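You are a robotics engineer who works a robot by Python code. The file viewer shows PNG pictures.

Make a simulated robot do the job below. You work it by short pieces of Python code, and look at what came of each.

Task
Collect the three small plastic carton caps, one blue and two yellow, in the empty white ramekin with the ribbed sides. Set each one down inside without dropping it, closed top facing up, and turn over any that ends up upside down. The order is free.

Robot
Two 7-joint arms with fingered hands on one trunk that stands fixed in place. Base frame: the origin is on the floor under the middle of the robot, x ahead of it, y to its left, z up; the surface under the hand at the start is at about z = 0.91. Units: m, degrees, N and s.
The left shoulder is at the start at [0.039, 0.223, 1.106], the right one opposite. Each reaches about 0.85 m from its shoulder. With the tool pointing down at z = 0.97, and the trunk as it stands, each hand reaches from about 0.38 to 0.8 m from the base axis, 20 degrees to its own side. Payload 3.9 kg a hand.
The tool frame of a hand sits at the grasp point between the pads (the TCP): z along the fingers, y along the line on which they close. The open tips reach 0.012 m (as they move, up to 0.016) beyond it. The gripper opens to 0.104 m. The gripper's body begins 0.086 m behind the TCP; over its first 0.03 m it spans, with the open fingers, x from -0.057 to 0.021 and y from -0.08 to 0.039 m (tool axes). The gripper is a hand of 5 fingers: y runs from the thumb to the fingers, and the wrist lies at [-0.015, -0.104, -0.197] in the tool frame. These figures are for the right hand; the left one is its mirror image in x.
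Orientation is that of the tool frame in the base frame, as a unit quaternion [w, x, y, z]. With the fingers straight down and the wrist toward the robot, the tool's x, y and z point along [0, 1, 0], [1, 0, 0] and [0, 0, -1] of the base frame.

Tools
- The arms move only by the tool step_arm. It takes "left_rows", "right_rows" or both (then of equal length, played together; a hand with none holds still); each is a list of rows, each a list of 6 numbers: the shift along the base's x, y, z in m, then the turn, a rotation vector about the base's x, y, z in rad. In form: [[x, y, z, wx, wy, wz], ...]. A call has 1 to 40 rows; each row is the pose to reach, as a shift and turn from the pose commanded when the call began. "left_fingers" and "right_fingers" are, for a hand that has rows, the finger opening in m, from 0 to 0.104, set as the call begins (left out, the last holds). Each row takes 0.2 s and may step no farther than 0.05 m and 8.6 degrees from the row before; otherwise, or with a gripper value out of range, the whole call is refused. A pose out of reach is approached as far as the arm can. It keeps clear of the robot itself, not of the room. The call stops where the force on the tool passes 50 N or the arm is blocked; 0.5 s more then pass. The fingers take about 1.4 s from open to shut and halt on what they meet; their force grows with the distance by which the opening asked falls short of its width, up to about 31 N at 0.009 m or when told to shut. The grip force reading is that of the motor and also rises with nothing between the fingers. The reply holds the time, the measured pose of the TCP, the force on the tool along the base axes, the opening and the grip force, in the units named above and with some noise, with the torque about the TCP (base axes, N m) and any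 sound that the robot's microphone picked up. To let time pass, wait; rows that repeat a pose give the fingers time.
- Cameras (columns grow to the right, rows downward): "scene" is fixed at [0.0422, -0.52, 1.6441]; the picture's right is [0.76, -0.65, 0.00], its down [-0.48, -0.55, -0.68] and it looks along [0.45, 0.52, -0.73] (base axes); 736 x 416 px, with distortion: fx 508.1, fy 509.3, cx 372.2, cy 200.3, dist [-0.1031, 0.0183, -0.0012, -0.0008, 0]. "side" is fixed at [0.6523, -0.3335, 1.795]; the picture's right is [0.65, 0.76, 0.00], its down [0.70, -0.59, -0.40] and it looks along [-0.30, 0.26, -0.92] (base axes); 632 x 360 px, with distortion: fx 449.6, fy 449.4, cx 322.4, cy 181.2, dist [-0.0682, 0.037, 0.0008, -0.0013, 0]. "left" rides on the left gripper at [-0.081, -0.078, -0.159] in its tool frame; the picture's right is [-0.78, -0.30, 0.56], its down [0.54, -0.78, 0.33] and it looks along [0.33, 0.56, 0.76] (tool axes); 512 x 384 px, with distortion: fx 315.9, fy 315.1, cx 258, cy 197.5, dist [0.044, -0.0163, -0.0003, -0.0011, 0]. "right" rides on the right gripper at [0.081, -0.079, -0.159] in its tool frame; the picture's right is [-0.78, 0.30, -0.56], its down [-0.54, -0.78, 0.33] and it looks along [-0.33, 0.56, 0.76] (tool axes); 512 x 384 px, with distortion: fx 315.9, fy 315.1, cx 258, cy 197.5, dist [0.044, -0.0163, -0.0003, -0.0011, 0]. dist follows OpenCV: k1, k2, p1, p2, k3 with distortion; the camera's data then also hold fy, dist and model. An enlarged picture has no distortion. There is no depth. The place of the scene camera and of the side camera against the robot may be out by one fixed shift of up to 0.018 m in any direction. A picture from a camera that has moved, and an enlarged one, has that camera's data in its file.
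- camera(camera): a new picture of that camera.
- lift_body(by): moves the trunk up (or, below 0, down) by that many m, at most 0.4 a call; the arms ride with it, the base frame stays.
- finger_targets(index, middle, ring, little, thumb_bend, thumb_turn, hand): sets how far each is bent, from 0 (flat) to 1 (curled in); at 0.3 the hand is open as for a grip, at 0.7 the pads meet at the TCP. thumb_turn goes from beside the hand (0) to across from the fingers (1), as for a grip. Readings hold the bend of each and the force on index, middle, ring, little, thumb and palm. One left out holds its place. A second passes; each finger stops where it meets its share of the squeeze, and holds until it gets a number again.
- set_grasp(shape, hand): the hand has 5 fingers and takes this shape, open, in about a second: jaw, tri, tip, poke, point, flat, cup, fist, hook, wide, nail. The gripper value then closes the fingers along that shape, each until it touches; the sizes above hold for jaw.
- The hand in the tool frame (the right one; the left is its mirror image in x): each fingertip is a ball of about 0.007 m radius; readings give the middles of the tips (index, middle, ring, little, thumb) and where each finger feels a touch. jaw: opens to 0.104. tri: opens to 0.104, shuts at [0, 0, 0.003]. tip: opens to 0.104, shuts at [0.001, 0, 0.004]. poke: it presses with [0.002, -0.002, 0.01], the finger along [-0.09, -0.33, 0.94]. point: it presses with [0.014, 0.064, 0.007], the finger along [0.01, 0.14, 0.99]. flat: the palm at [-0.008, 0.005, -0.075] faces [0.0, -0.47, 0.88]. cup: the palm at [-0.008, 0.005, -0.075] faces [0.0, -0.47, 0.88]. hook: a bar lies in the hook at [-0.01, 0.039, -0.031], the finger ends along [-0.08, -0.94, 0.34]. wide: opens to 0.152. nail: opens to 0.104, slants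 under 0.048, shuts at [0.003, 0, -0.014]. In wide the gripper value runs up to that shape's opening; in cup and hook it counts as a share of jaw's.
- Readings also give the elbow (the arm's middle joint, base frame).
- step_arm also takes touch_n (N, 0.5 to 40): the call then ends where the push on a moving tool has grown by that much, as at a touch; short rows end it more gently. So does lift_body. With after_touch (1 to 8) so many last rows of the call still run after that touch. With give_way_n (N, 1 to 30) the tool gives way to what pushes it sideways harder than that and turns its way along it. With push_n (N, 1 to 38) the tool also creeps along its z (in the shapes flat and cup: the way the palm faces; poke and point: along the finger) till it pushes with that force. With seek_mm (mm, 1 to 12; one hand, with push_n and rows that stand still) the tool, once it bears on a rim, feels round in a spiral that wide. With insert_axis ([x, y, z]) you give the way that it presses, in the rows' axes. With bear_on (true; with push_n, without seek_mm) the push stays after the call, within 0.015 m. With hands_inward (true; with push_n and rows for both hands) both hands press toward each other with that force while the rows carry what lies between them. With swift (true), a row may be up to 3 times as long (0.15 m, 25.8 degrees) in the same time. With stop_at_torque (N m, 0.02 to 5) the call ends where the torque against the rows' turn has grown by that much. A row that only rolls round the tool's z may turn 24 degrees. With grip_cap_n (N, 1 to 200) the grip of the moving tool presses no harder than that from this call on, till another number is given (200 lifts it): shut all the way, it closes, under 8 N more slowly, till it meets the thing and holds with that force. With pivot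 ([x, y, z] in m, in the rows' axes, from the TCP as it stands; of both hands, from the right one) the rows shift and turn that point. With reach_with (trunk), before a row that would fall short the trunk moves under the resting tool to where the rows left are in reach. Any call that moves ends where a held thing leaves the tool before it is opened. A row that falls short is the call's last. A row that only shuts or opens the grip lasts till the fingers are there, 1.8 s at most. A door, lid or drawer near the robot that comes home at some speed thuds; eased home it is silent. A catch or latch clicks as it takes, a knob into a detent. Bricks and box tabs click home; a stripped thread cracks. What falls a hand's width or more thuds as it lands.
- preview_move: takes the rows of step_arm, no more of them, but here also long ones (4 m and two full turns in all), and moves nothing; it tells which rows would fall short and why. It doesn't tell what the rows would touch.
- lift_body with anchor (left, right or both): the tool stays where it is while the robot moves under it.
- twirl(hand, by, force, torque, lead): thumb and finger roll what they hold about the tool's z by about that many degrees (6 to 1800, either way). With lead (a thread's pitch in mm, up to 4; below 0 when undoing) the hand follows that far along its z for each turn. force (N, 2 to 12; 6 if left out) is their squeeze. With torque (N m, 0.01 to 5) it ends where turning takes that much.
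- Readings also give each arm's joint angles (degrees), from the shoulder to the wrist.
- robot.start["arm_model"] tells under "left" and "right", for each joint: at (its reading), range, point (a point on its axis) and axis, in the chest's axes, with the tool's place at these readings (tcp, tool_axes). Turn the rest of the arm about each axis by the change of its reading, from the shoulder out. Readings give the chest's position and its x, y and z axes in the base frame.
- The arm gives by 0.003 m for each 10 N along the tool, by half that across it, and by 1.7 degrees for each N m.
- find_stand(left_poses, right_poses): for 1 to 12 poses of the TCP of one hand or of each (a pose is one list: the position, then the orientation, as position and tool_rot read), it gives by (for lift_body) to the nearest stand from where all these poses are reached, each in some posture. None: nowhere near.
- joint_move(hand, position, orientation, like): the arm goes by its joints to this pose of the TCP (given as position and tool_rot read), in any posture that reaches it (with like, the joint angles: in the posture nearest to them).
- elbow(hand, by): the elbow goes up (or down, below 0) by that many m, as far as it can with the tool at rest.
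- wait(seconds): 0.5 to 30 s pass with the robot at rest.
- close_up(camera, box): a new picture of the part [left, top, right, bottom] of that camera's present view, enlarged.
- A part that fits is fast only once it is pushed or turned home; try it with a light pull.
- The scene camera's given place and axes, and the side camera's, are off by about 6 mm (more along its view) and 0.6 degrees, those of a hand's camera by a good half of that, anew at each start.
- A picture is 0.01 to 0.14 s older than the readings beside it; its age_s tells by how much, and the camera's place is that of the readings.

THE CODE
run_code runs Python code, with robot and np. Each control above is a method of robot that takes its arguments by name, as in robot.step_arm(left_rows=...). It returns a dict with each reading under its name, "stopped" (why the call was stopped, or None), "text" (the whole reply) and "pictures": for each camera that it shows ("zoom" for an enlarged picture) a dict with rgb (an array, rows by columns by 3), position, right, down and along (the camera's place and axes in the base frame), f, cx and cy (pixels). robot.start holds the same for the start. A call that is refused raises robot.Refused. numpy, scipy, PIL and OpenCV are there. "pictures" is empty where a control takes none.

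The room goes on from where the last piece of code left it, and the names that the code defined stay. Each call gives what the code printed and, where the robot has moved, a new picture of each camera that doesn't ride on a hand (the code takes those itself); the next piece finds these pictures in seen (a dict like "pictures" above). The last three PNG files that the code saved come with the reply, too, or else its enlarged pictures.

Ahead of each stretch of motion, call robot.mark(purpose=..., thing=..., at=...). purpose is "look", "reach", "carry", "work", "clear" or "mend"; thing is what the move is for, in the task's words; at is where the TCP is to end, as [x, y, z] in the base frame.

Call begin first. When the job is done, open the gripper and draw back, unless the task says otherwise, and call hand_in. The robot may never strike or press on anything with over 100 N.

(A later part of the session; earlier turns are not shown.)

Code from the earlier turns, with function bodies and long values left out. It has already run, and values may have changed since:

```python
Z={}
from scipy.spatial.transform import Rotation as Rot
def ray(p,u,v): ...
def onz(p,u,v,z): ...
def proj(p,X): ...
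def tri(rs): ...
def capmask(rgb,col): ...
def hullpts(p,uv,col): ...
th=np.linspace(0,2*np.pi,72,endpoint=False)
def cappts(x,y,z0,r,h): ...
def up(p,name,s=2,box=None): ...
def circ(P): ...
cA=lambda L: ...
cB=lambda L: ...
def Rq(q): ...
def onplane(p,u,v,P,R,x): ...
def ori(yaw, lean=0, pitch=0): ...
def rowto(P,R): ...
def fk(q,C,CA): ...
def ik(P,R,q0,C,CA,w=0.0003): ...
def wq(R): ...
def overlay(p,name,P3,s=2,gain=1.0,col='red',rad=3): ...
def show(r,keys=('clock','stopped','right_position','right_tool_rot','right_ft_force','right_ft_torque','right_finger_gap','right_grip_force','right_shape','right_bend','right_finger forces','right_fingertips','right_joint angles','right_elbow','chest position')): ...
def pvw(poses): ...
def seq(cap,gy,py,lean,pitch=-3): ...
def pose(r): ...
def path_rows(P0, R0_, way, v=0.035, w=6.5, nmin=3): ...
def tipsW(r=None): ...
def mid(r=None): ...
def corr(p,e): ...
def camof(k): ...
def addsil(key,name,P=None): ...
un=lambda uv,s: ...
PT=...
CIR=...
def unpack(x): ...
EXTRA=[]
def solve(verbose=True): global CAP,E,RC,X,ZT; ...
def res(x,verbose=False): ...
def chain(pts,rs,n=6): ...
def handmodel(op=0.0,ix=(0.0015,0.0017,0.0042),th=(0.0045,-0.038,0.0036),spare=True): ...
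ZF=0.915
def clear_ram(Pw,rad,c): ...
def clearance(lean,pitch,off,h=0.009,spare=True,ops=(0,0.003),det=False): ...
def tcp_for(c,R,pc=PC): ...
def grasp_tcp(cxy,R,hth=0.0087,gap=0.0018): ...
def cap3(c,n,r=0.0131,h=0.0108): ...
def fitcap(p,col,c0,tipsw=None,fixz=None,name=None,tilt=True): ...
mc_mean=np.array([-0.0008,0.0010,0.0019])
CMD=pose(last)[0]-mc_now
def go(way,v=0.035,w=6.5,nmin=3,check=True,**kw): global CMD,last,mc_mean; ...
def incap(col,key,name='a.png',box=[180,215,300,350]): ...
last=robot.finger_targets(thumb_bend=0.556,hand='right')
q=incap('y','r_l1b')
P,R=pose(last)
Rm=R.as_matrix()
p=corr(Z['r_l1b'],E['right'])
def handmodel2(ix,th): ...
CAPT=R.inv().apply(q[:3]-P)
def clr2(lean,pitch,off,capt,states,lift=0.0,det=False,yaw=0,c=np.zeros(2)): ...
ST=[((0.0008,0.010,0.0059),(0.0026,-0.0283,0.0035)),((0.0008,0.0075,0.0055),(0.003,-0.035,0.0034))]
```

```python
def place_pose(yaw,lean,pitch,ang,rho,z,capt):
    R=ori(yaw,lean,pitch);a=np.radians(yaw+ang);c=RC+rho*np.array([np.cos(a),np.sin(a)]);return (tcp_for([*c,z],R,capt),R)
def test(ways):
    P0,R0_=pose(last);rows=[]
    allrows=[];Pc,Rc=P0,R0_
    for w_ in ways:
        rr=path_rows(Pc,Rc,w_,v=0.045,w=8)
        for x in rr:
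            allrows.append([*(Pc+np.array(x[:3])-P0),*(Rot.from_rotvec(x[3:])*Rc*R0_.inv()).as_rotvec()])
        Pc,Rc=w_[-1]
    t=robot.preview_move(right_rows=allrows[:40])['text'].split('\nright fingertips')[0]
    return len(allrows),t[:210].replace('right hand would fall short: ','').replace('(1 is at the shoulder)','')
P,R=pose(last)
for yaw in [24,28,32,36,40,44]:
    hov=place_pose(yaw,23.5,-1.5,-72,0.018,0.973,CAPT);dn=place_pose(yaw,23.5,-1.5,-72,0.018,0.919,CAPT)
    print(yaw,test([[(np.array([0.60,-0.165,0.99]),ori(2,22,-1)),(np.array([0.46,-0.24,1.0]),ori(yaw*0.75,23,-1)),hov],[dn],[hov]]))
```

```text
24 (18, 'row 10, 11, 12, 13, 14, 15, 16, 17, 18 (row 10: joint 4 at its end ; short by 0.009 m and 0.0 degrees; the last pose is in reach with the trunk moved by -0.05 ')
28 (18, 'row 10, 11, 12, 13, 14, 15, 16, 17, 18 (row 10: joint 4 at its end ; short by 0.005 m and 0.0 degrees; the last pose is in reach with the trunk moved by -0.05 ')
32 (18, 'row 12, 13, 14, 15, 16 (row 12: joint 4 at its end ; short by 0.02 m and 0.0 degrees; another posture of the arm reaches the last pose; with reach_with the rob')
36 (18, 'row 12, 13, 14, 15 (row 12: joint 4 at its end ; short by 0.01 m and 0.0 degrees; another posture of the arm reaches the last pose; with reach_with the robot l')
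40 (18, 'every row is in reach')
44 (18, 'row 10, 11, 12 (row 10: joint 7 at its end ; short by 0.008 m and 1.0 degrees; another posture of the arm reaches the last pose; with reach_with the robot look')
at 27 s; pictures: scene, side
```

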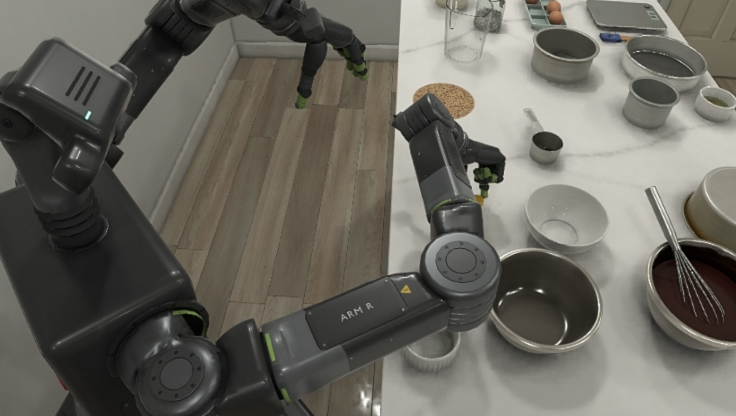

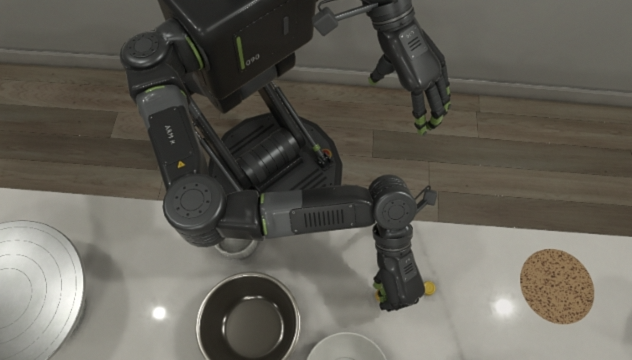

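```python
MID=np.array([0.0017,-0.0092,0.0047])
def capt_for(lean,gp,du=0.0,dz=0.0048):
    R=ori(0,lean,gp);return MID+R.inv().apply([0,du,-dz])
for du in [0,0.003]:
  for rho in [0.012,0.015,0.018]:
    res_=[]
    for l in [0,-5,-10,-15]:
        for pt in [0,-2,-4,-6]:
            ct=capt_for(l,max(pt,-2),du);lift=max(0,(-pt-2))*0.00045
            for a in np.radians(np.arange(44,92,4)):
                res_.append((clr2(l,pt,rho*np.array([np.cos(a),np.sin(a)]),ct,ST,lift),l,pt,round(np.degrees(a)),lift))
    res_.sort(reverse=True)
    for b in [res_[0],next(r_ for r_ in res_ if r_[2]>=-2)]:
        a=np.radians(b[3]);print(du,rho,b[1:4],clr2(b[1],b[2],rho*np.array([np.cos(a),np.sin(a)]),capt_for(b[1],max(b[2],-2),du),ST,b[4],det=True))
```

```text
0 0.012 (-5, -4, 44) {'ix': 1.7, 'th': 1.9, 'm': 1.3, 'r': 2.9, 'l': 12.6, 'nail': 11.4, 'nailz': 1.8}
0 0.012 (0, -2, 52) {'ix': 0.4, 'th': 0.7, 'm': 0.8, 'r': 4.8, 'l': 15.1, 'nail': 9.9, 'nailz': 1.6}
0 0.015 (-10, -6, 48) {'ix': 1.2, 'th': 2.0, 'm': 1.7, 'r': 1.4, 'l': 9.5, 'nail': 10.9, 'nailz': 2.0}
0 0.015 (-5, -2, 60) {'ix': -0.1, 'th': 0.6, 'm': -0.2, 'r': 2.2, 'l': 10.8, 'nail': 7.9, 'nailz': 1.9}
0 0.018 (-10, -6, 56) {'ix': -0.3, 'th': 0.8, 'm': 1.9, 'r': 2.1, 'l': 8.9, 'nail': 8.5, 'nailz': 2.0}
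0 0.018 (-10, -2, 68) {'ix': -0.0, 'th': -0.6, 'm': -0.9, 'r': -0.0, 'l': 6.2, 'nail': 4.7, 'nailz': 2.3}
0.003 0.012 (0, -4, 44) {'ix': 1.8, 'th': 2.0, 'm': 2.4, 'r': 5.8, 'l': 16.6, 'nail': 12.9, 'nailz': 1.5}
0.003 0.012 (0, -2, 56) {'ix': 1.7, 'th': 1.0, 'm': 1.1, 'r': 4.5, 'l': 15.1, 'nail': 10.4, 'nailz': 1.6}
0.003 0.015 (-5, -6, 48) {'ix': 1.8, 'th': 2.1, 'm': 3.0, 'r': 4.5, 'l': 13.8, 'nail': 12.8, 'nailz': 1.6}
0.003 0.015 (-5, -2, 64) {'ix': 1.7, 'th': 0.7, 'm': 0.2, 'r': 1.9, 'l': 10.9, 'nail': 8.5, 'nailz': 1.9}
0.003 0.018 (-10, -6, 56) {'ix': 0.9, 'th': 1.8, 'm': 1.7, 'r': 1.5, 'l': 9.4, 'nail': 10.4, 'nailz': 2.0}
0.003 0.018 (-5, -2, 68) {'ix': 0.3, 'th': -0.3, 'm': 0.2, 'r': 2.7, 'l': 10.8, 'nail': 6.9, 'nailz': 1.9}
at 27 s; pictures: none, as the robot has not moved
```

```python
A_=dict(yaw=-57,lean=23.5,pitch=-2,ang=-72,rho=0.018)
hov=place_pose(z=0.972,capt=CAPT,**A_);dn=place_pose(z=0.9205,capt=CAPT,**A_)
robot.mark(purpose='carry',thing='yellow carton cap',at=[float(v) for v in dn[0]])
way=[(np.array([0.595,-0.168,0.99]),ori(-14,22,-1)),(np.array([0.47,-0.235,1.005]),ori(-42,23,-1.5)),(hov[0]+[0.012,0.007,0.012],ori(-56,23.5,-2)),hov]
print(test([way,[dn],[hov]]))
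go(way,v=0.035,w=6)
show(last,('right_position','right_fingertips','right_finger forces'));H4=last
q=incap('y','r_h4c',name='b.png')
Z['r_h4']=robot.close_up(camera='right',box=[90,170,310,380])['pictures']['zoom']
def ring(c,r,z): return np.stack([c[0]+r*np.cos(th),c[1]+r*np.sin(th),0*th+z],1)
overlay(corr(Z['r_h4'],E['right']),'a.png',np.vstack([ring(RC,0.0427,0.9547),ring(RC,0.0382,ZF)]),3,1.3,rad=2)
```

```text
(19, 'every row is in reach')
rows 13 stopped None pos [ 0.3486 -0.3175  0.981 ] err mm [-0.4 -1.  -0.9] deg [-0.2  0.1  0.1]
right_position [0.3486, -0.3175, 0.981]
right_fingertips [[0.0008, 0.01, 0.0059], [-0.0094, -0.0064, -0.0567], [-0.0252, -0.0092, -0.062], [-0.037, -0.0092, -0.0661], [0.0026, -0.0283, 0.0035]]
right_finger forces [2.2, 0.0, 0.1, 0.0, 2.3, 0.0]
* stopped None
* clock 30.1
* right_tool_rot [0.076, 0.939, 0.275, -0.192]
* right_ft_force [-0.5, -0.2, 0.0]
* right_ft_torque [-0.04, 0.0, 0.01]
* right_finger_gap 0.0234
* right_grip_force 1.9
* right_shape fingers
* right_bend [0.64, 1.0, 1.0, 1.0, 0.56, 0.99]
* right_touch [[0.0017, 0.0051, 0.0052], None, None, None, [0.003, -0.0217, 0.0048]]
* right_joint angles [138.2, 46.3, -127.1, 128.4, -89.3, 111.0, -61.8]
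* right_elbow [0.223, -0.45, 1.2602]
* right joints allow a turn about the tool's z of [80.0, -90.0]
* chest position [-0.0004, -0.0013, 1.1106]
cap [ 0.3415 -0.3103  0.971 ] from tips mid mm [-1.9 -0.1 -4.7] tilt [ 1.  -0.1] 0.28 109
at 30 s; pictures: scene, side, b.png, a.png
```

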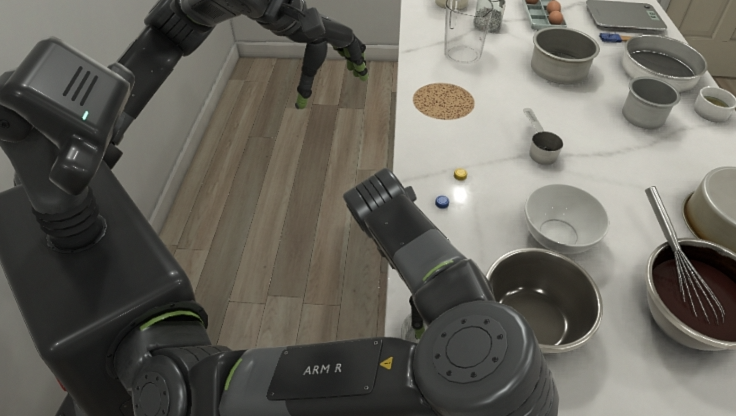

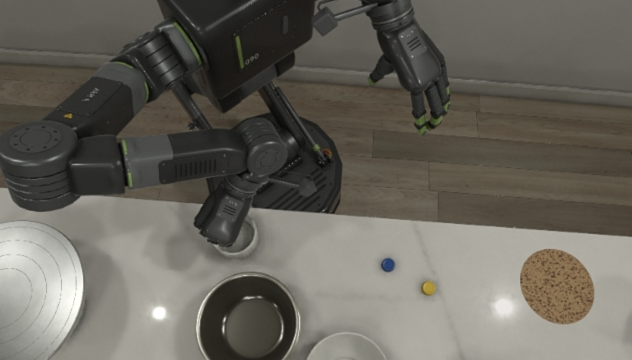

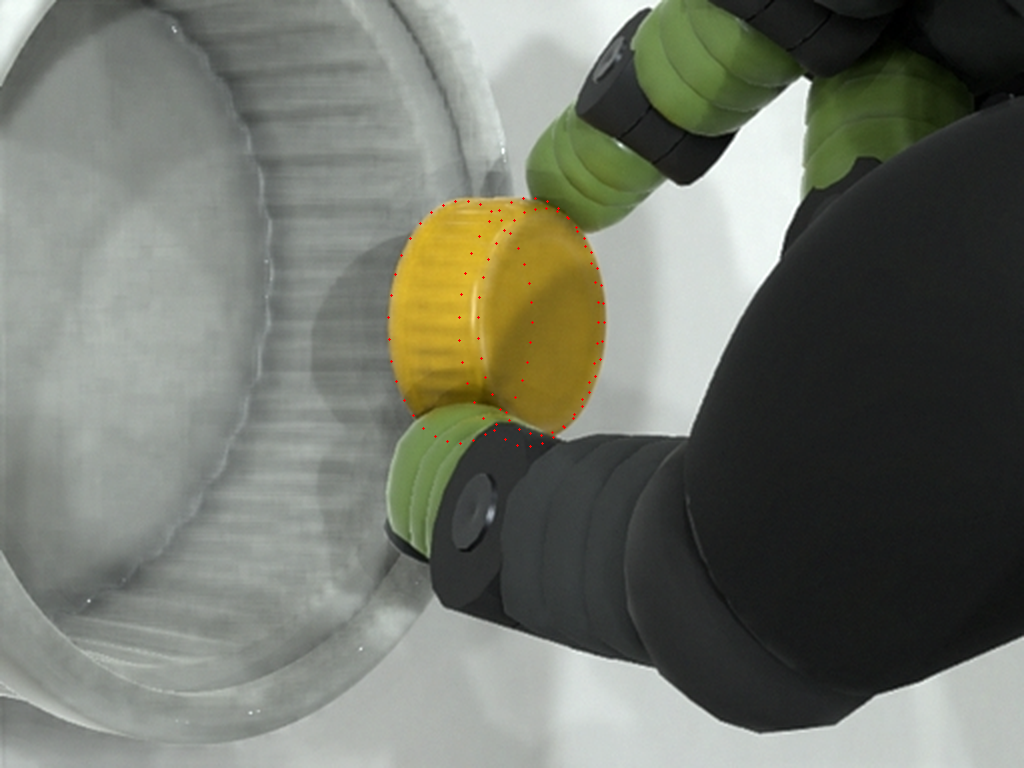

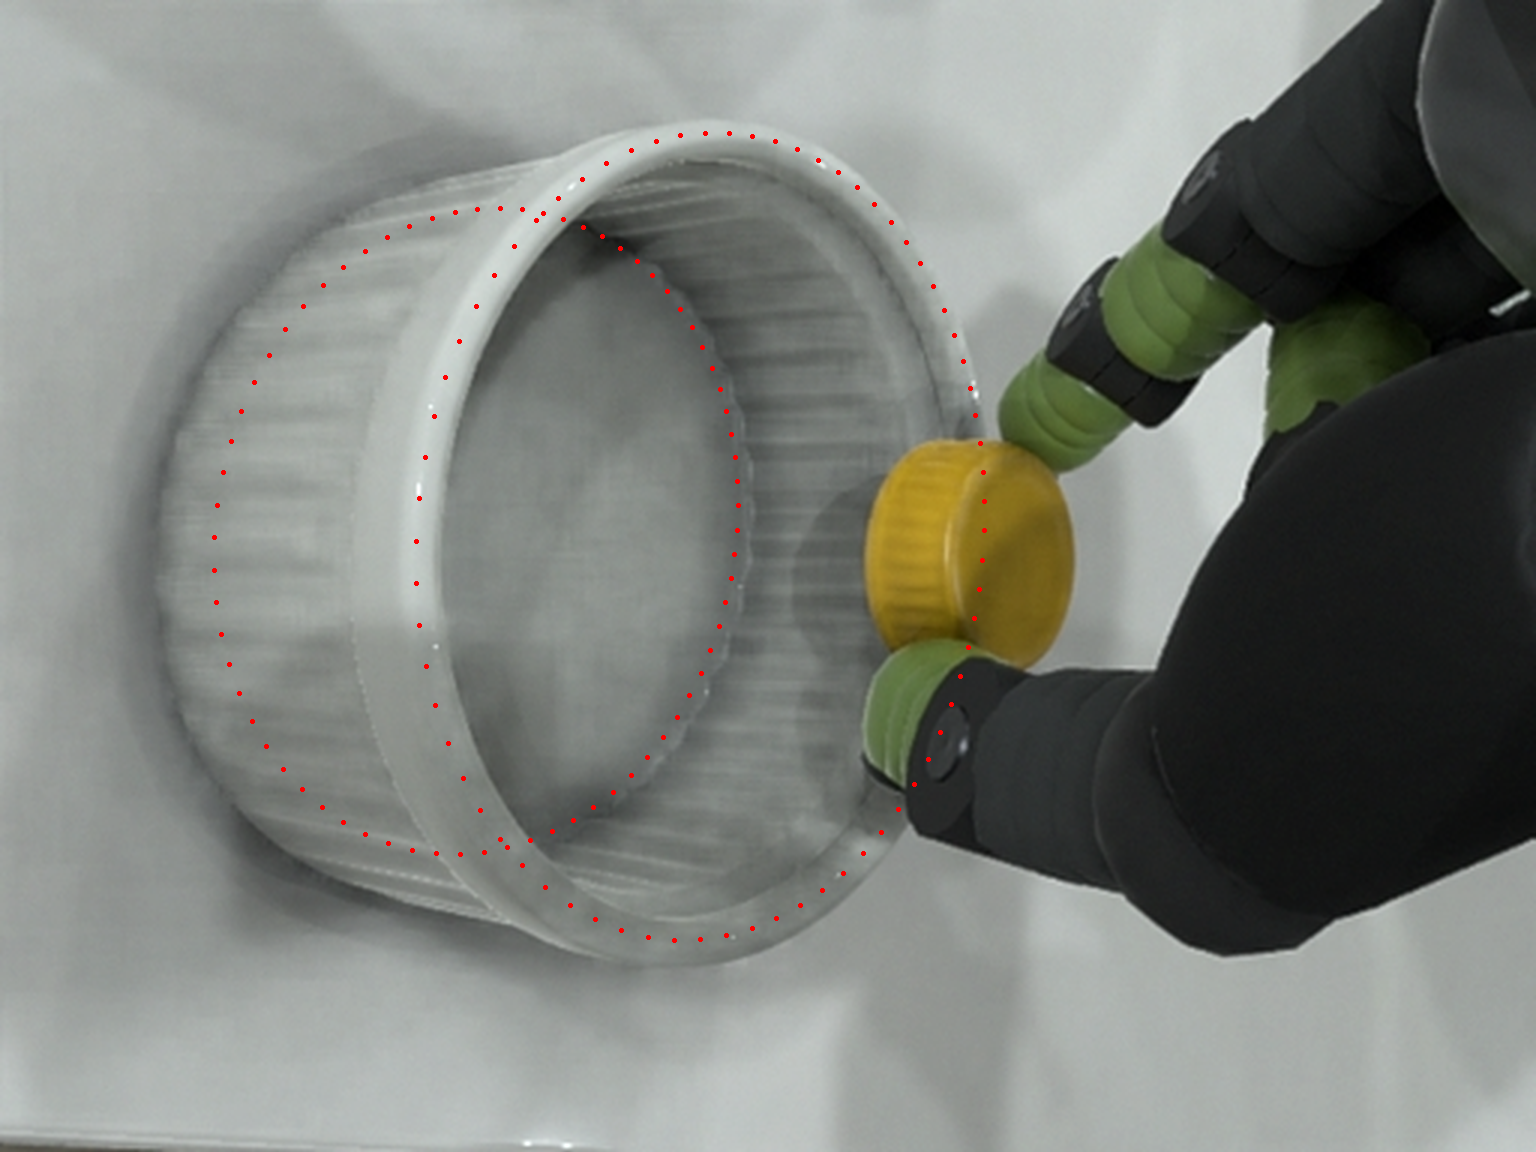

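```python
u3=lambda L:[tuple(un(p,3)) for p in L]
h4_in=u3([(441,560),(445,450),(465,350),(500,275),(560,208),(620,172),(690,159),(780,178),(850,235),(900,310),(935,400),(445,660),(470,750),(510,825),(570,885),(660,917),(750,900),(830,850)])
h4_out=u3([(715,120),(800,135),(880,190),(940,275),(975,370),(986,430),(630,132),(680,967),(770,950),(850,900),(900,838),(600,957)])
h4_fl=u3([(655,265),(700,325),(735,400),(753,500),(743,590),(710,690),(670,755),(620,803),(570,830)])
h4_bot=u3([(158,560),(165,470),(195,380),(245,305),(310,240),(165,660),(200,750),(255,825),(330,875)])
CIR+= [('r_h4','in',h4_in),('r_h4','out',h4_out),('r_h4','fl',h4_fl),('r_h4','bot',h4_bot)]
PT[1]=(PT[1][0],PT[1][1],PT[1][2],0.003)
PT.append(('r_h4c',tipsW(H4)[0],un((584,172),2),0.0005))
EXTRA.append(lambda x:(x[30]-0.9092)/0.0005)
solve(True)
overlay(corr(Z['r_h4'],E['right']),'a.png',np.vstack([ring(RC,X[36],X[35]),ring(RC,X[39],X[38])]),3,1.3,rad=2)
```

```text
sc_caps y1 0.65
sc_caps y2 0.26
sc_caps blue 0.71
sd_caps y1 0.42
sd_caps y2 0.33
sd_caps blue 0.3
l_caps y1 0.39
l_caps y2 0.42
l_caps blue 0.36
r_h1c y1 0.43
r_h1c y2 0.56
r_h1c blue 0.49
r_caps y1 0.32
r_caps y2 0.37
r_h1f y1 0.35
r_h1f [-0.24  0.19]
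r_h1f [1.52 0.68]
sc_h1 [0.02 0.49]
sc_h1 [-1.  -0.2]
sd_rh4 [-0.75 -0.37]
r_h4c [ 0.36 -0.96]
sc_ram in 0.71
sc_ram out 0.74
sc_ram fl 0.52
sc_ram bot 0.59
sd_ram in 0.67
sd_ram out 0.65
sd_ram fl 0.69
r_h4 in 1.51
r_h4 out 1.05
r_h4 fl 0.53
r_h4 bot 0.58
scene [-4.6  0.8 10.2] [0.19 0.56 0.28]
side [ 2.3 -1.  -1.7] [-0.37  0.45 -0.16]
left [ 0.8  2.1 -3.2] [-0.19  0.08  0.13]
right [-0.2 -1.7 -6.8] [0.21 0.13 0.02]
{'y1': array([ 0.6216, -0.1558]), 'y2': array([ 0.6781, -0.071 ]), 'blue': array([ 0.5933, -0.0992])}
zt,cr,ch,rx,ry,zr,Rr,tr,zf,Rf,Rb [ 0.9089  0.0131  0.0105  0.3547 -0.2952  0.9528  0.0428  0.0025  0.918   0.0379  0.042 ]
sd mm [0.3 0.4 0.4 0.5 0.4 0.5 0.4 0.1 0.5 0.5 0.7 0.8 0.2 0.1 1.1 0.5 0.6]
at 30 s; pictures: a.png
```

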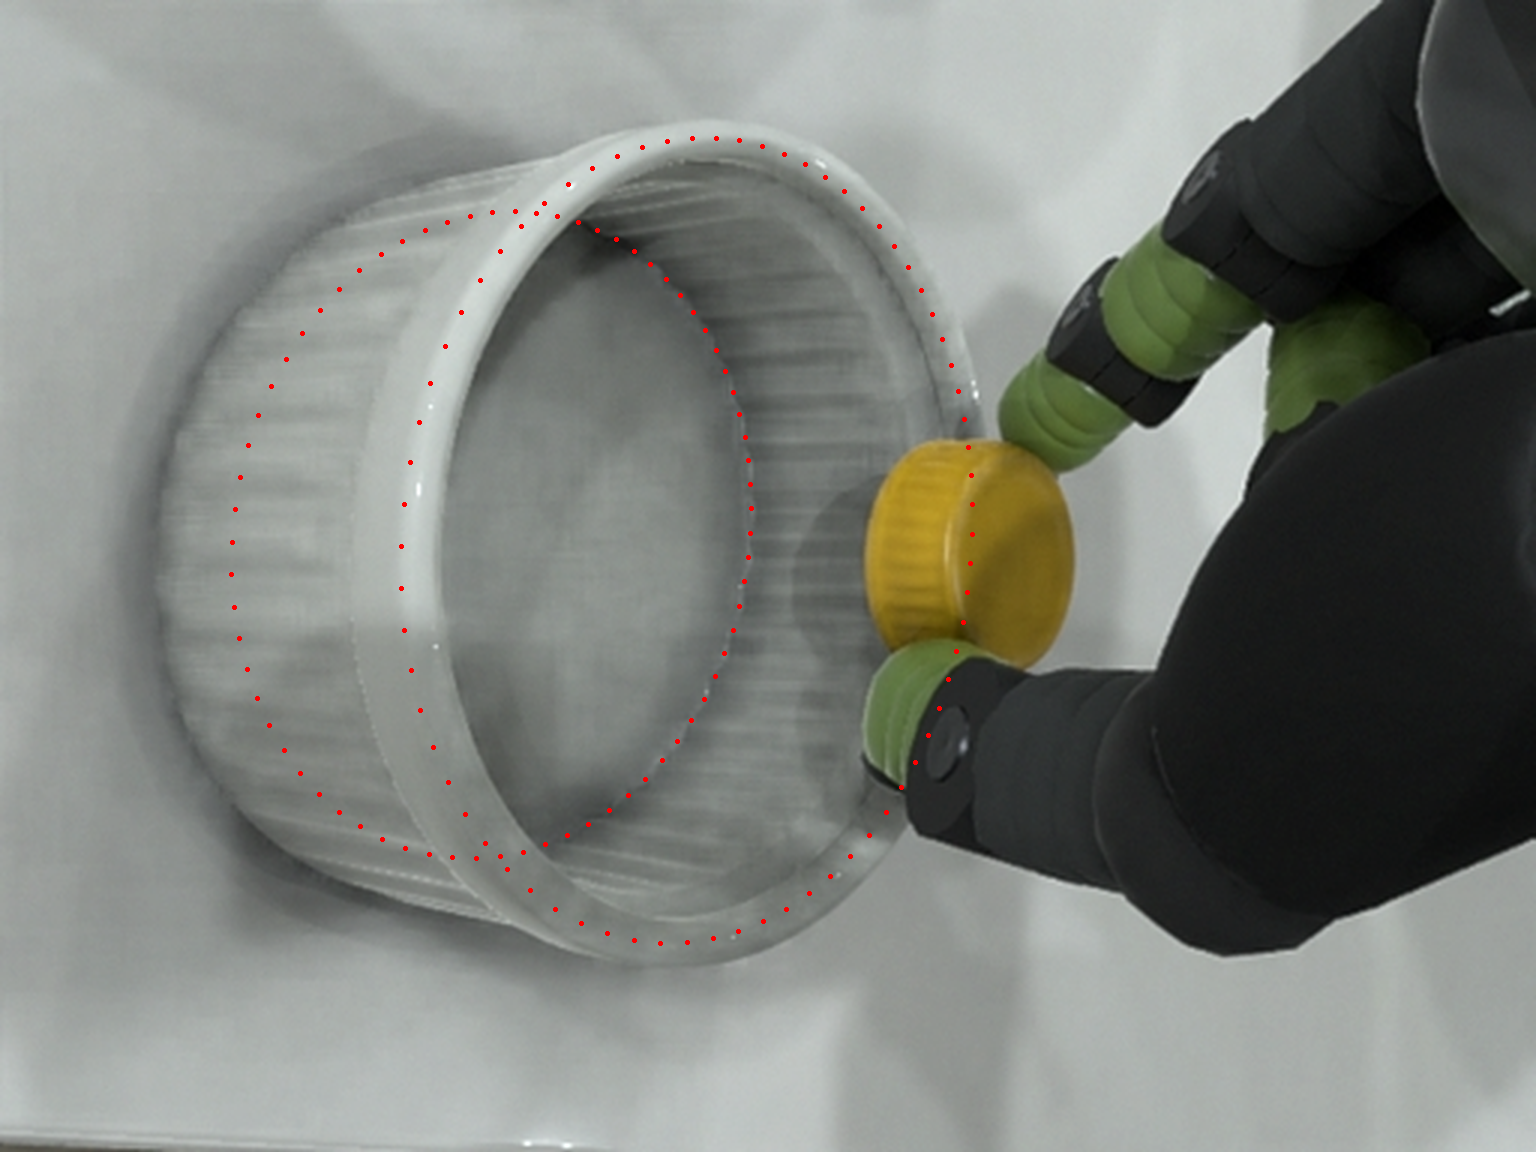

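```python
ZF=0.9165;ZRIM=0.9528
def rows_to(Plist,R=None,**kw):
    global last,CMD,mc_mean
    Pm,R0_=pose(last);P0=CMD+mc_mean
    rv=(R*R0_.inv()).as_rotvec() if R is not None else np.zeros(3)
    rows=[[*map(float,np.array(p)-P0),*map(float,rv*min(1,(i+1)/3))] for i,p in enumerate(Plist)]
    t=robot.preview_move(right_rows=rows)['text']
    if not t.startswith('every row'): print('NOT MOVED:',t); return None
    last=robot.step_arm(right_rows=rows,**kw);P,_=pose(last)
    if last['stopped'] is None and np.linalg.norm(P-Plist[-1])<0.004:
        CMD=CMD+np.array(rows[-1][:3]);mc_mean=0.6*mc_mean+0.4*(P-CMD)
    else: CMD=P-mc_mean
    print('rows',len(rows),'stopped',last['stopped'],'pos',P,'to last row mm',((P-Plist[-1])*1000).round(1))
def descent(Pnow,Pend,zslow,fast=0.005,slow=0.001):
    zs=[];z=Pnow[2]
    while z>Pend[2]+1e-6:
        st=min(fast,max(slow,(z-zslow)*0.55),0.003+0.002*len(zs));z=max(Pend[2],z-st);zs.append(z)
    return [np.array([*(Pnow[:2]+(Pend[:2]-Pnow[:2])*min(1,(i+1)/3)),z]) for i,z in enumerate(zs)]
P,R=pose(last);CAPT=R.inv().apply(q[:3]-P)*0.5+CAPT*0.5;print(CAPT)
dn=place_pose(z=0.9185,capt=CAPT,**A_)
L=descent(CMD+mc_mean,dn[0],dn[0][2]+0.007);print(np.array(L)[:,2])
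rows_to(L,touch_n=1.5)
show(last,('right_position','right_fingertips','right_finger forces'));D1=last
P,R=pose(last);c=P+R.apply(CAPT);print('cap centre',c,'bottom',c[2]-0.0053,'from ramekin centre',(c[:2]-RC)*1000)
Z['r_d1']=robot.close_up(camera='right',box=[130,170,350,380])['pictures']['zoom']
overlay(corr(Z['r_d1'],E['right']),'a.png',np.vstack([ring(RC,X[36],X[35])]),3,1.3,rad=2)
Z['sd_d1']=robot.close_up(camera='side',box=[195,200,280,270])['pictures']['zoom'];overlay(corr(Z['sd_d1'],E['side']),'b.png',ring(RC,X[36],X[35]),2,1.5,rad=1)
```

```text
[ 0.0025 -0.0099  0.0094]
[0.9785 0.9735 0.9685 0.9635 0.9585 0.9535 0.9485 0.9435 0.9391 0.9371 0.9361 0.9351 0.9341 0.9331 0.9321 0.9311 0.9301 0.9291 0.9284]
rows 19 stopped stopped in row 17 (right hand): the force on the tool changed by as much as was asked; the commanded pose now lies on the row's line, as far along as the tool got pos [ 0.3497 -0.3168  0.9324] to last row mm [-0.1 -0.3  4. ]
right_position [0.3497, -0.3168, 0.9324]
right_fingertips [[0.0012, 0.0095, 0.0053], [-0.0094, -0.0064, -0.0567], [-0.0252, -0.0092, -0.062], [-0.037, -0.0092, -0.0661], [0.0022, -0.0291, 0.003]]
right_finger forces [3.1, 0.1, 0.1, 0.0, 4.2, 0.1]
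* stopped stopped in row 17 (right hand): the force on the tool changed by as much as was asked; the commanded pose now lies on the row's line, as far along as the tool got
* clock 34.1
* right_tool_rot [0.075, 0.939, 0.274, -0.193]
* right_ft_force [-0.1, 0.1, 2.3]
* right_ft_torque [0.08, 0.01, 0.02]
* right_finger_gap 0.0235
* right_grip_force 4.0
* right_shape fingers
* right_bend [0.64, 1.0, 1.0, 1.0, 0.55, 0.99]
* right_touch [[0.0012, 0.0041, 0.0047], None, None, None, [0.005, -0.0275, 0.0078]]
* right_joint angles [131.3, 45.4, -129.5, 129.1, -94.8, 107.5, -57.0]
* right_elbow [0.2444, -0.4427, 1.2386]
* right joints allow a turn about the tool's z of [250.0, -90.0]
* chest position [-0.0005, -0.0011, 1.1103]
* stopped in row 17 (right hand) the force on the tool changed by as much as was asked; the commanded pose now lies on the row's line, as far along as the tool got
cap centre [ 0.3433 -0.3096  0.9225] bottom 0.9171686482243399 from ramekin centre [-11.4172 -14.3329]
at 34 s; pictures: scene, side, a.png, b.png
```

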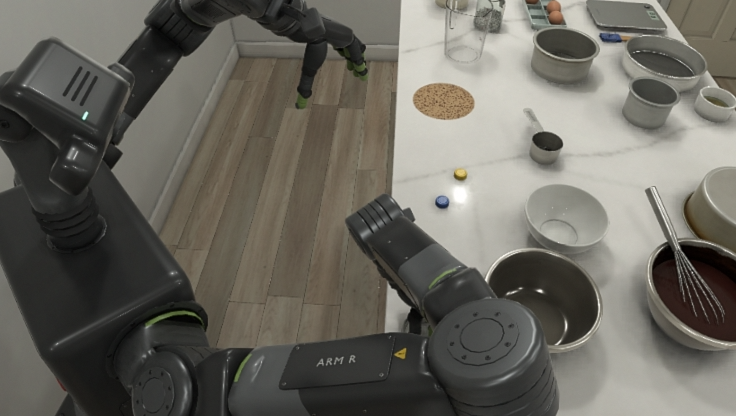

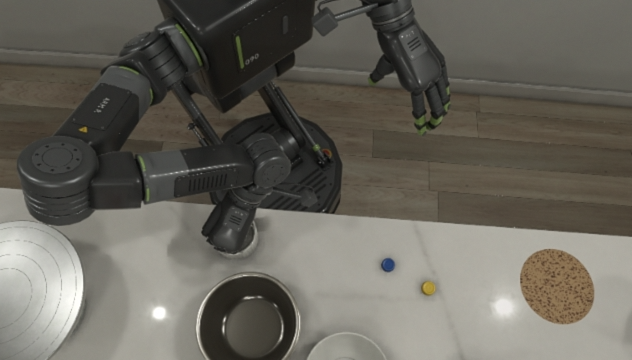

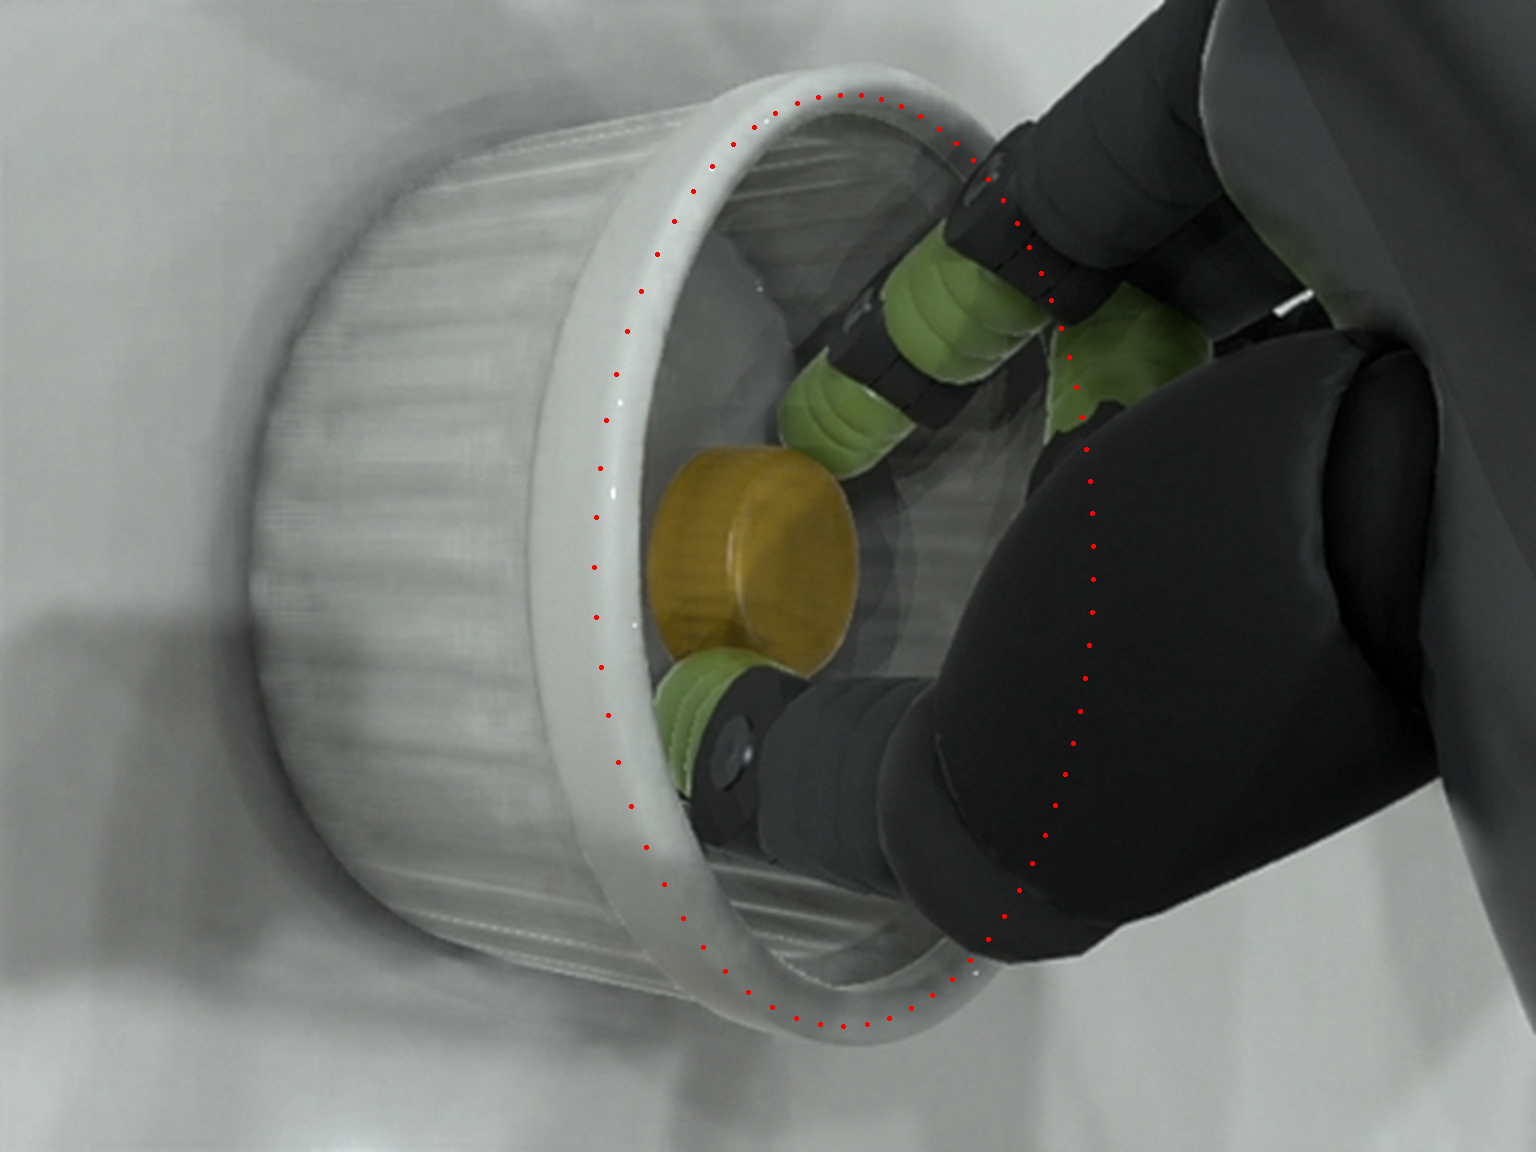

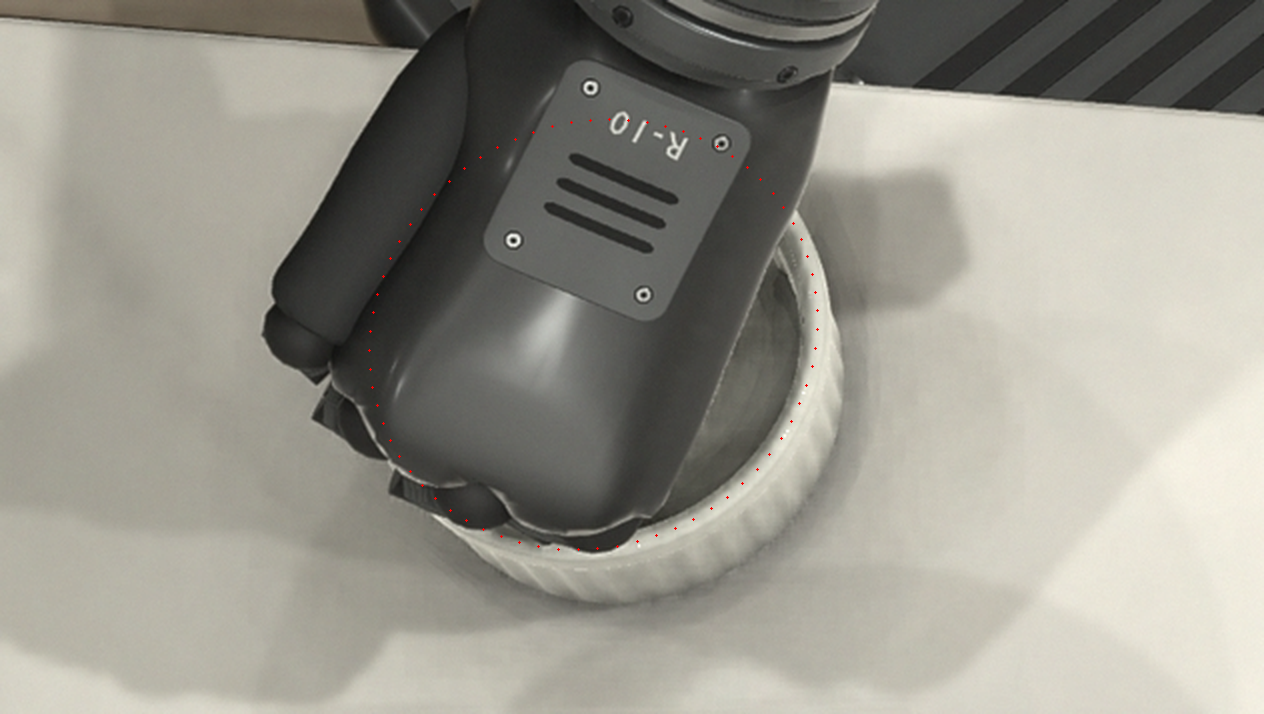

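```python
ZF=0.9177
robot.mark(purpose='clear',thing='yellow carton cap',at=[0.352,-0.315,0.985])
last=robot.finger_targets(thumb_bend=0.495,hand='right')
show(last,('right_position','right_fingertips','right_finger forces'))
Z['r_d1b']=robot.close_up(camera='right',box=[180,215,300,350])['pictures']['zoom']
T=tipsW();q,e,n=fitcap(Z['r_d1b'],'y',(T[0]+T[4])/2-[0,0,0.005],name='a.png',fixz=ZF+0.0053);print(q[:3],np.degrees(q[3:]),(T[[0,4]]-q[:3])*1000,np.linalg.norm((T[[0,4]]-q[:3])[:,:2],axis=1),e,n)
```

```text
right_position [0.3504, -0.3156, 0.9334]
right_fingertips [[0.0027, 0.0051, 0.004], [-0.0094, -0.0064, -0.0567], [-0.0252, -0.0092, -0.062], [-0.037, -0.0092, -0.0661], [0.0042, -0.036, 0.0037]]
right_finger forces [0.1, 0.0, 0.0, 0.1, 2.6, 0.1]
* stopped None
* clock 35.3
* right_tool_rot [0.074, 0.939, 0.275, -0.192]
* right_ft_force [0.0, 0.4, 2.7]
* right_mean force [-0.05, -0.29, 2.41]
* right_ft_torque [0.1, 0.04, 0.03]
* right_finger_gap 0.0263
* right_grip_force 1.5
* right_shape fingers
* right_bend [0.67, 1.0, 1.0, 1.0, 0.5, 0.98]
* right_touch [None, None, None, None, [0.0082, -0.0397, 0.0117]]
* right_joint angles [131.4, 45.5, -129.4, 129.1, -94.6, 107.4, -57.2]
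* right_elbow [0.2399, -0.4453, 1.2341]
* chest position [-0.0005, -0.0008, 1.1103]
[ 0.3407 -0.3044  0.923 ] [ 1.1478 -1.1456] [[ 13.3027 -15.1469   5.8375]
 [ -7.8399  20.0902   4.138 ]] [0.0202 0.0216] 0.3102498856173516 99
at 35 s; pictures: scene, side, a.png
```

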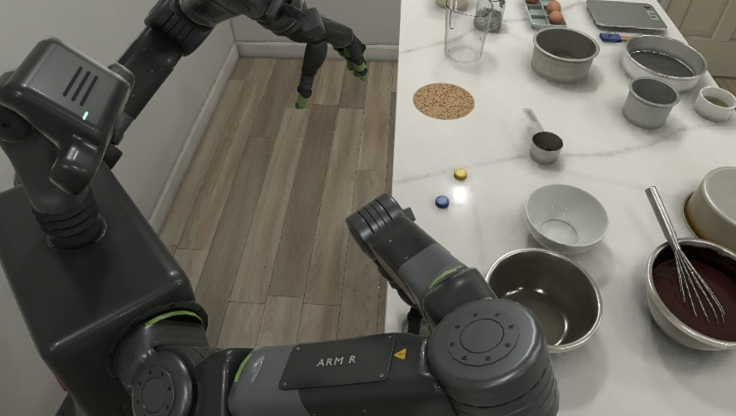

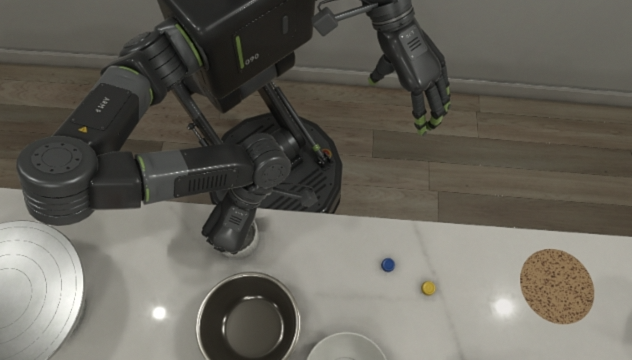

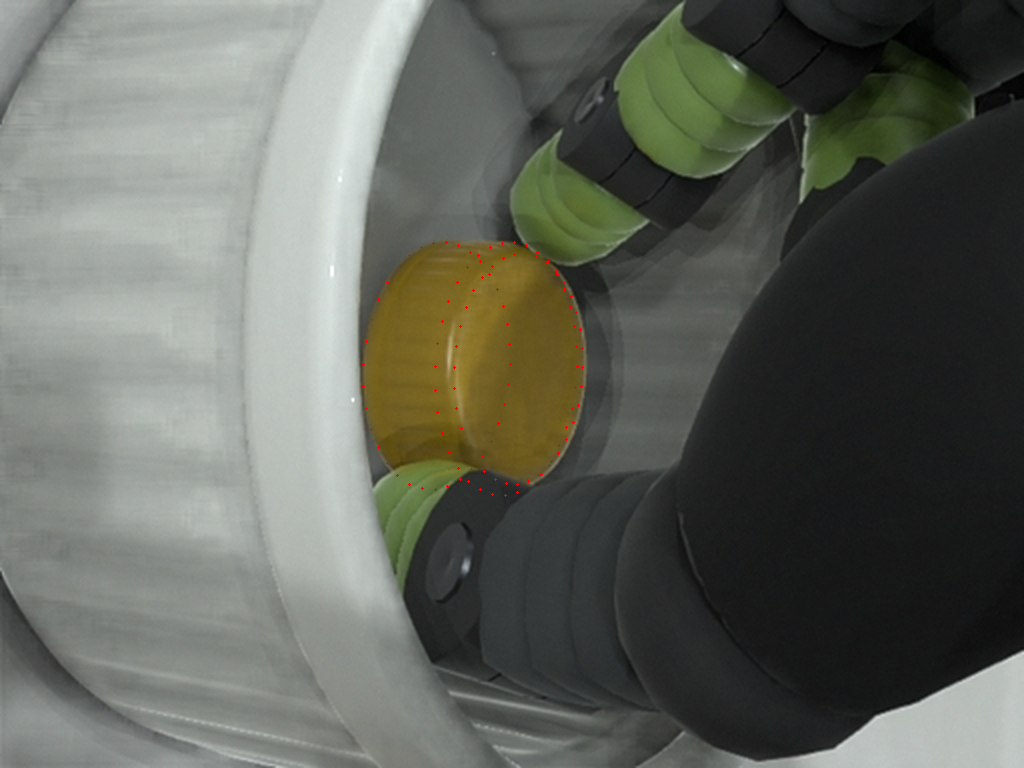

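```python
P,R=pose(last);vdir=np.array([np.cos(np.radians(-57)),np.sin(np.radians(-57)),0])
CMD=P-mc_mean-[0,0,0.0007]
go([(P+[0,0,0.005]+0.0006*vdir,R),(P+[0,0,0.015]+0.001*vdir,R),(P+[0.002,0.002,0.055],R)],v=0.014)
show(last,('right_position','right_fingertips','right_finger forces'));U1=last
Z['r_u1']=robot.close_up(camera='right',box=[70,170,290,380])['pictures']['zoom']
q,e,n=fitcap(Z['r_u1'],'y',np.array([0.3407,-0.3044,ZF+0.0053]),fixz=ZF+0.0053);print(q[:3],np.degrees(q[3:]),(q[:2]-RC)*1000,e,n)
overlay(corr(Z['r_u1'],E['right']),'a.png',np.vstack([ring(RC,X[36],X[35]),ring(RC,X[39],X[38]),cap3(q[:3],q[3:])[::3]]),3,1.3,rad=2)
```

```text
rows 6 stopped stopped in row 2 (right hand): the held thing left the tool; the commanded pose is now the measured one pos [ 0.3501 -0.3174  0.9334] err mm [ -2.3  -3.8 -55. ] deg [-0.  -0.  -0.1]
right_position [0.3501, -0.3174, 0.9334]
right_fingertips [[0.0022, 0.0047, 0.0048], [-0.0094, -0.0064, -0.0567], [-0.0252, -0.0092, -0.062], [-0.037, -0.0092, -0.0661], [0.004, -0.0395, 0.0037]]
right_finger forces [0.1, 0.0, 0.0, 0.1, 2.3, 0.0]
* stopped stopped in row 2 (right hand): the held thing left the tool; the commanded pose is now the measured one
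* clock 36.4
* right_tool_rot [0.074, 0.939, 0.274, -0.192]
* right_ft_force [-0.1, 1.1, 1.5]
* right_ft_torque [0.1, 0.06, 0.0]
* right_finger_gap 0.0304
* right_grip_force 1.0
* right_shape fingers
* right_bend [0.66, 1.0, 1.0, 1.0, 0.47, 0.98]
* right_touch [None, None, None, None, [0.0077, -0.0451, 0.012]]
* right_joint angles [131.3, 45.5, -129.4, 129.2, -94.8, 107.6, -57.1]
* right_elbow [0.2399, -0.4453, 1.2341]
* right joints allow a turn about the tool's z of [250.0, -90.0]
* chest position [-0.0004, -0.0011, 1.1104]
* stopped in row 2 (right hand) the held thing left the tool; the commanded pose is now the measured one
[ 0.3407 -0.3046  0.923 ] [ 0.8333 -0.498 ] [-14.0324  -9.3298] 0.19607568768876274 50
at 36 s; pictures: scene, side, a.png
```

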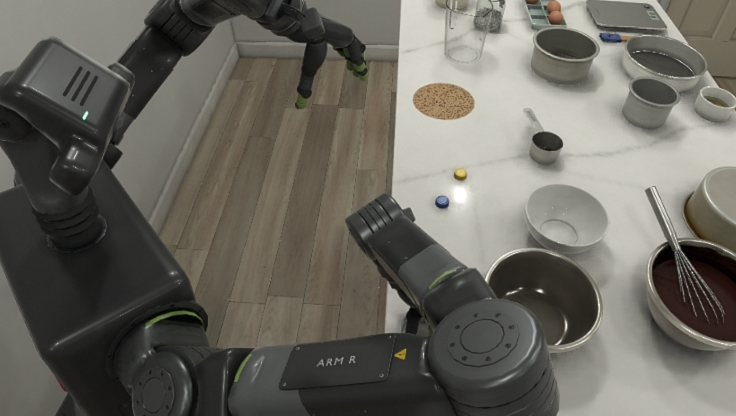

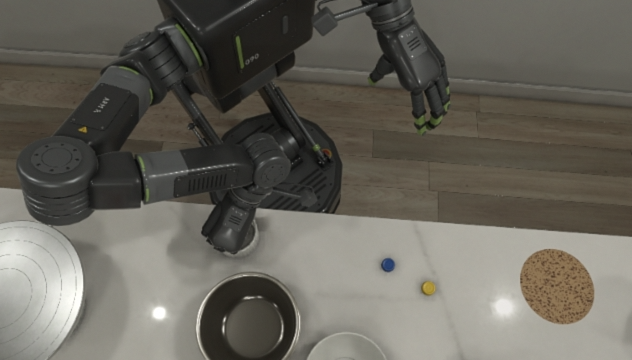

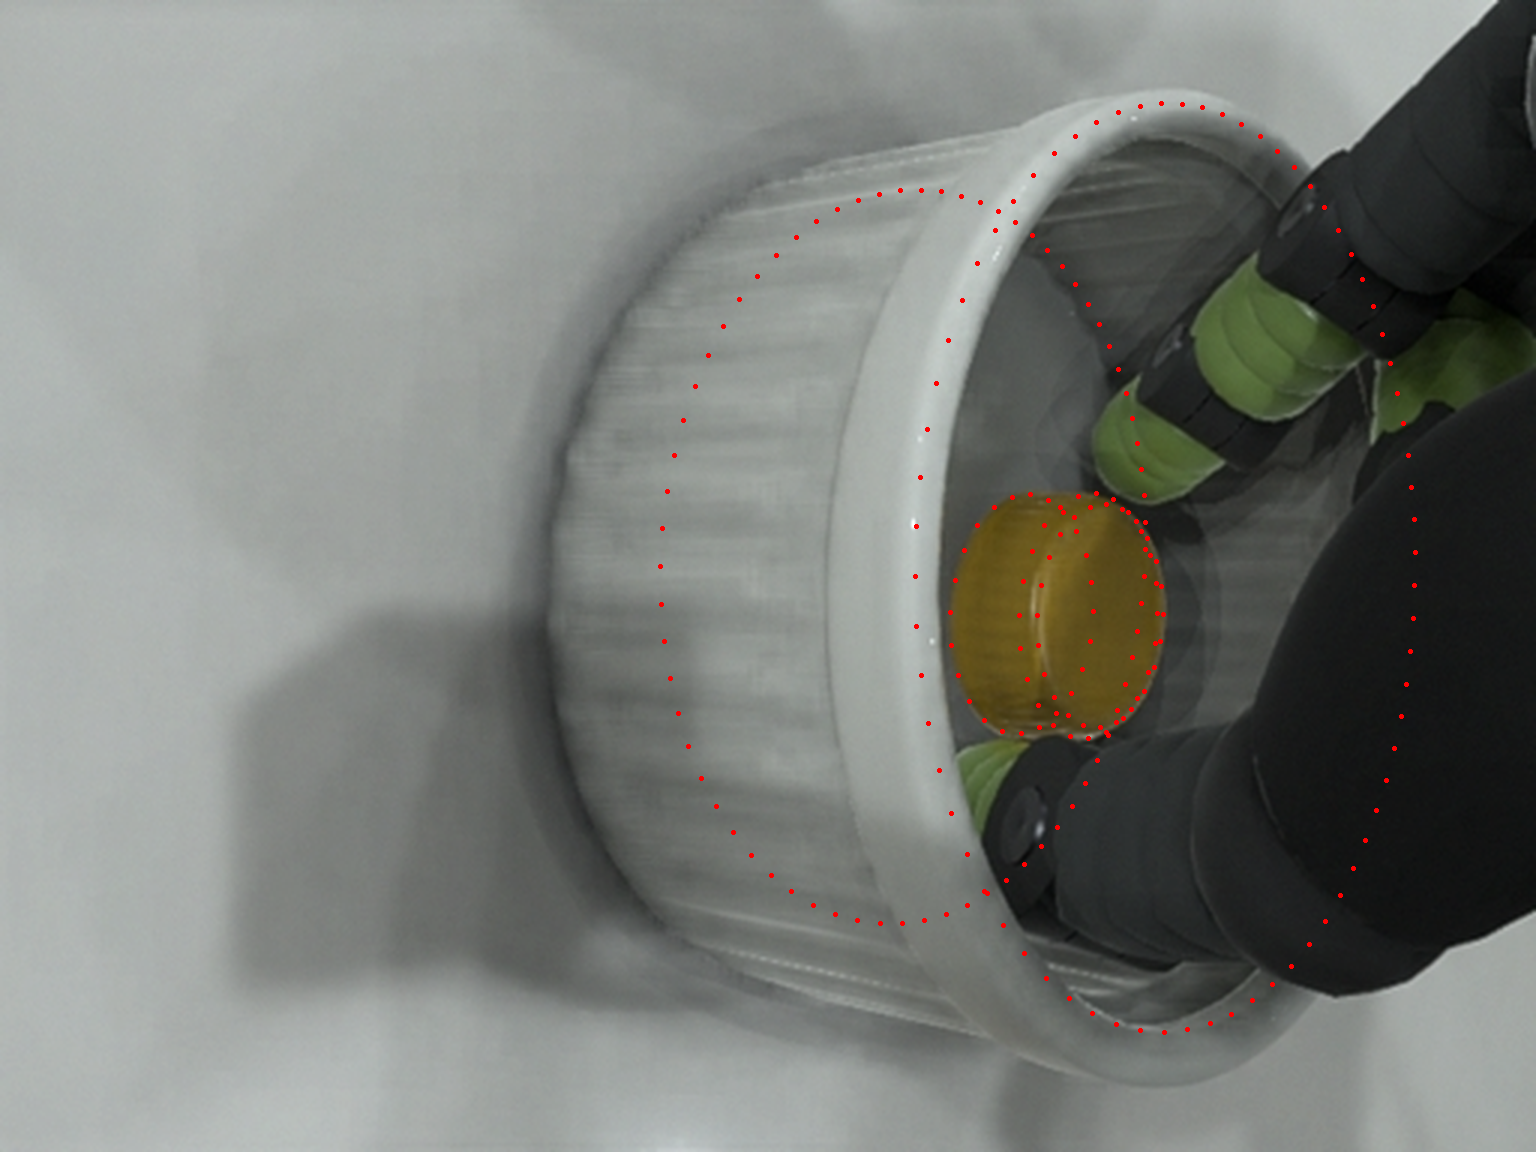

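```python
P,R=pose(last);CMD=P-mc_mean
go([(P+[0,0,0.006],R),(P+[0,0,0.016],R),(P+[0.002,0.003,0.055],R)],v=0.014)
show(last,('right_position','right_fingertips','right_finger forces'));U1=last
Z['r_u1']=robot.close_up(camera='right',box=[70,170,290,380])['pictures']['zoom']
q,e,n=fitcap(Z['r_u1'],'y',np.array([0.3407,-0.3044,ZF+0.0053]),fixz=ZF+0.0053);print(q[:3],np.degrees(q[3:]),(q[:2]-RC)*1000,e,n)
overlay(corr(Z['r_u1'],E['right']),'a.png',np.vstack([ring(RC,X[36],X[35]),ring(RC,X[39],X[38]),cap3(q[:3],q[3:])[::3]]),3,1.3,rad=2)
```

```text
rows 6 stopped None pos [ 0.3502 -0.3132  0.9875] err mm [-1.9  1.2 -0.9] deg [-0.4  0.   0.1]
right_position [0.3502, -0.3132, 0.9875]
right_fingertips [[0.0022, 0.0047, 0.0048], [-0.0094, -0.0064, -0.0567], [-0.0252, -0.0092, -0.062], [-0.037, -0.0092, -0.0661], [0.0033, -0.0359, 0.0036]]
right_finger forces [0.0, 0.0, 0.1, 0.0, 0.0, 0.0]
* stopped None
* clock 38.4
* right_tool_rot [0.077, 0.939, 0.274, -0.193]
* right_ft_force [-1.0, -0.4, -0.4]
* right_ft_torque [0.03, 0.0, 0.04]
* right_finger_gap 0.0262
* right_grip_force 0.0
* right_shape fingers
* right_bend [0.66, 1.0, 1.0, 1.0, 0.53, 0.98]
* right_joint angles [137.4, 46.2, -125.1, 127.7, -88.9, 112.4, -62.2]
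* right_elbow [0.2246, -0.4477, 1.256]
* right joints allow a turn about the tool's z of [80.0, -90.0]
* chest position [-0.0002, -0.0014, 1.1103]
[ 0.3443 -0.3028  0.923 ] [0.2376 0.4973] [-10.3737  -7.5933] 0.4380036279298587 103
at 38 s; pictures: scene, side, a.png
```

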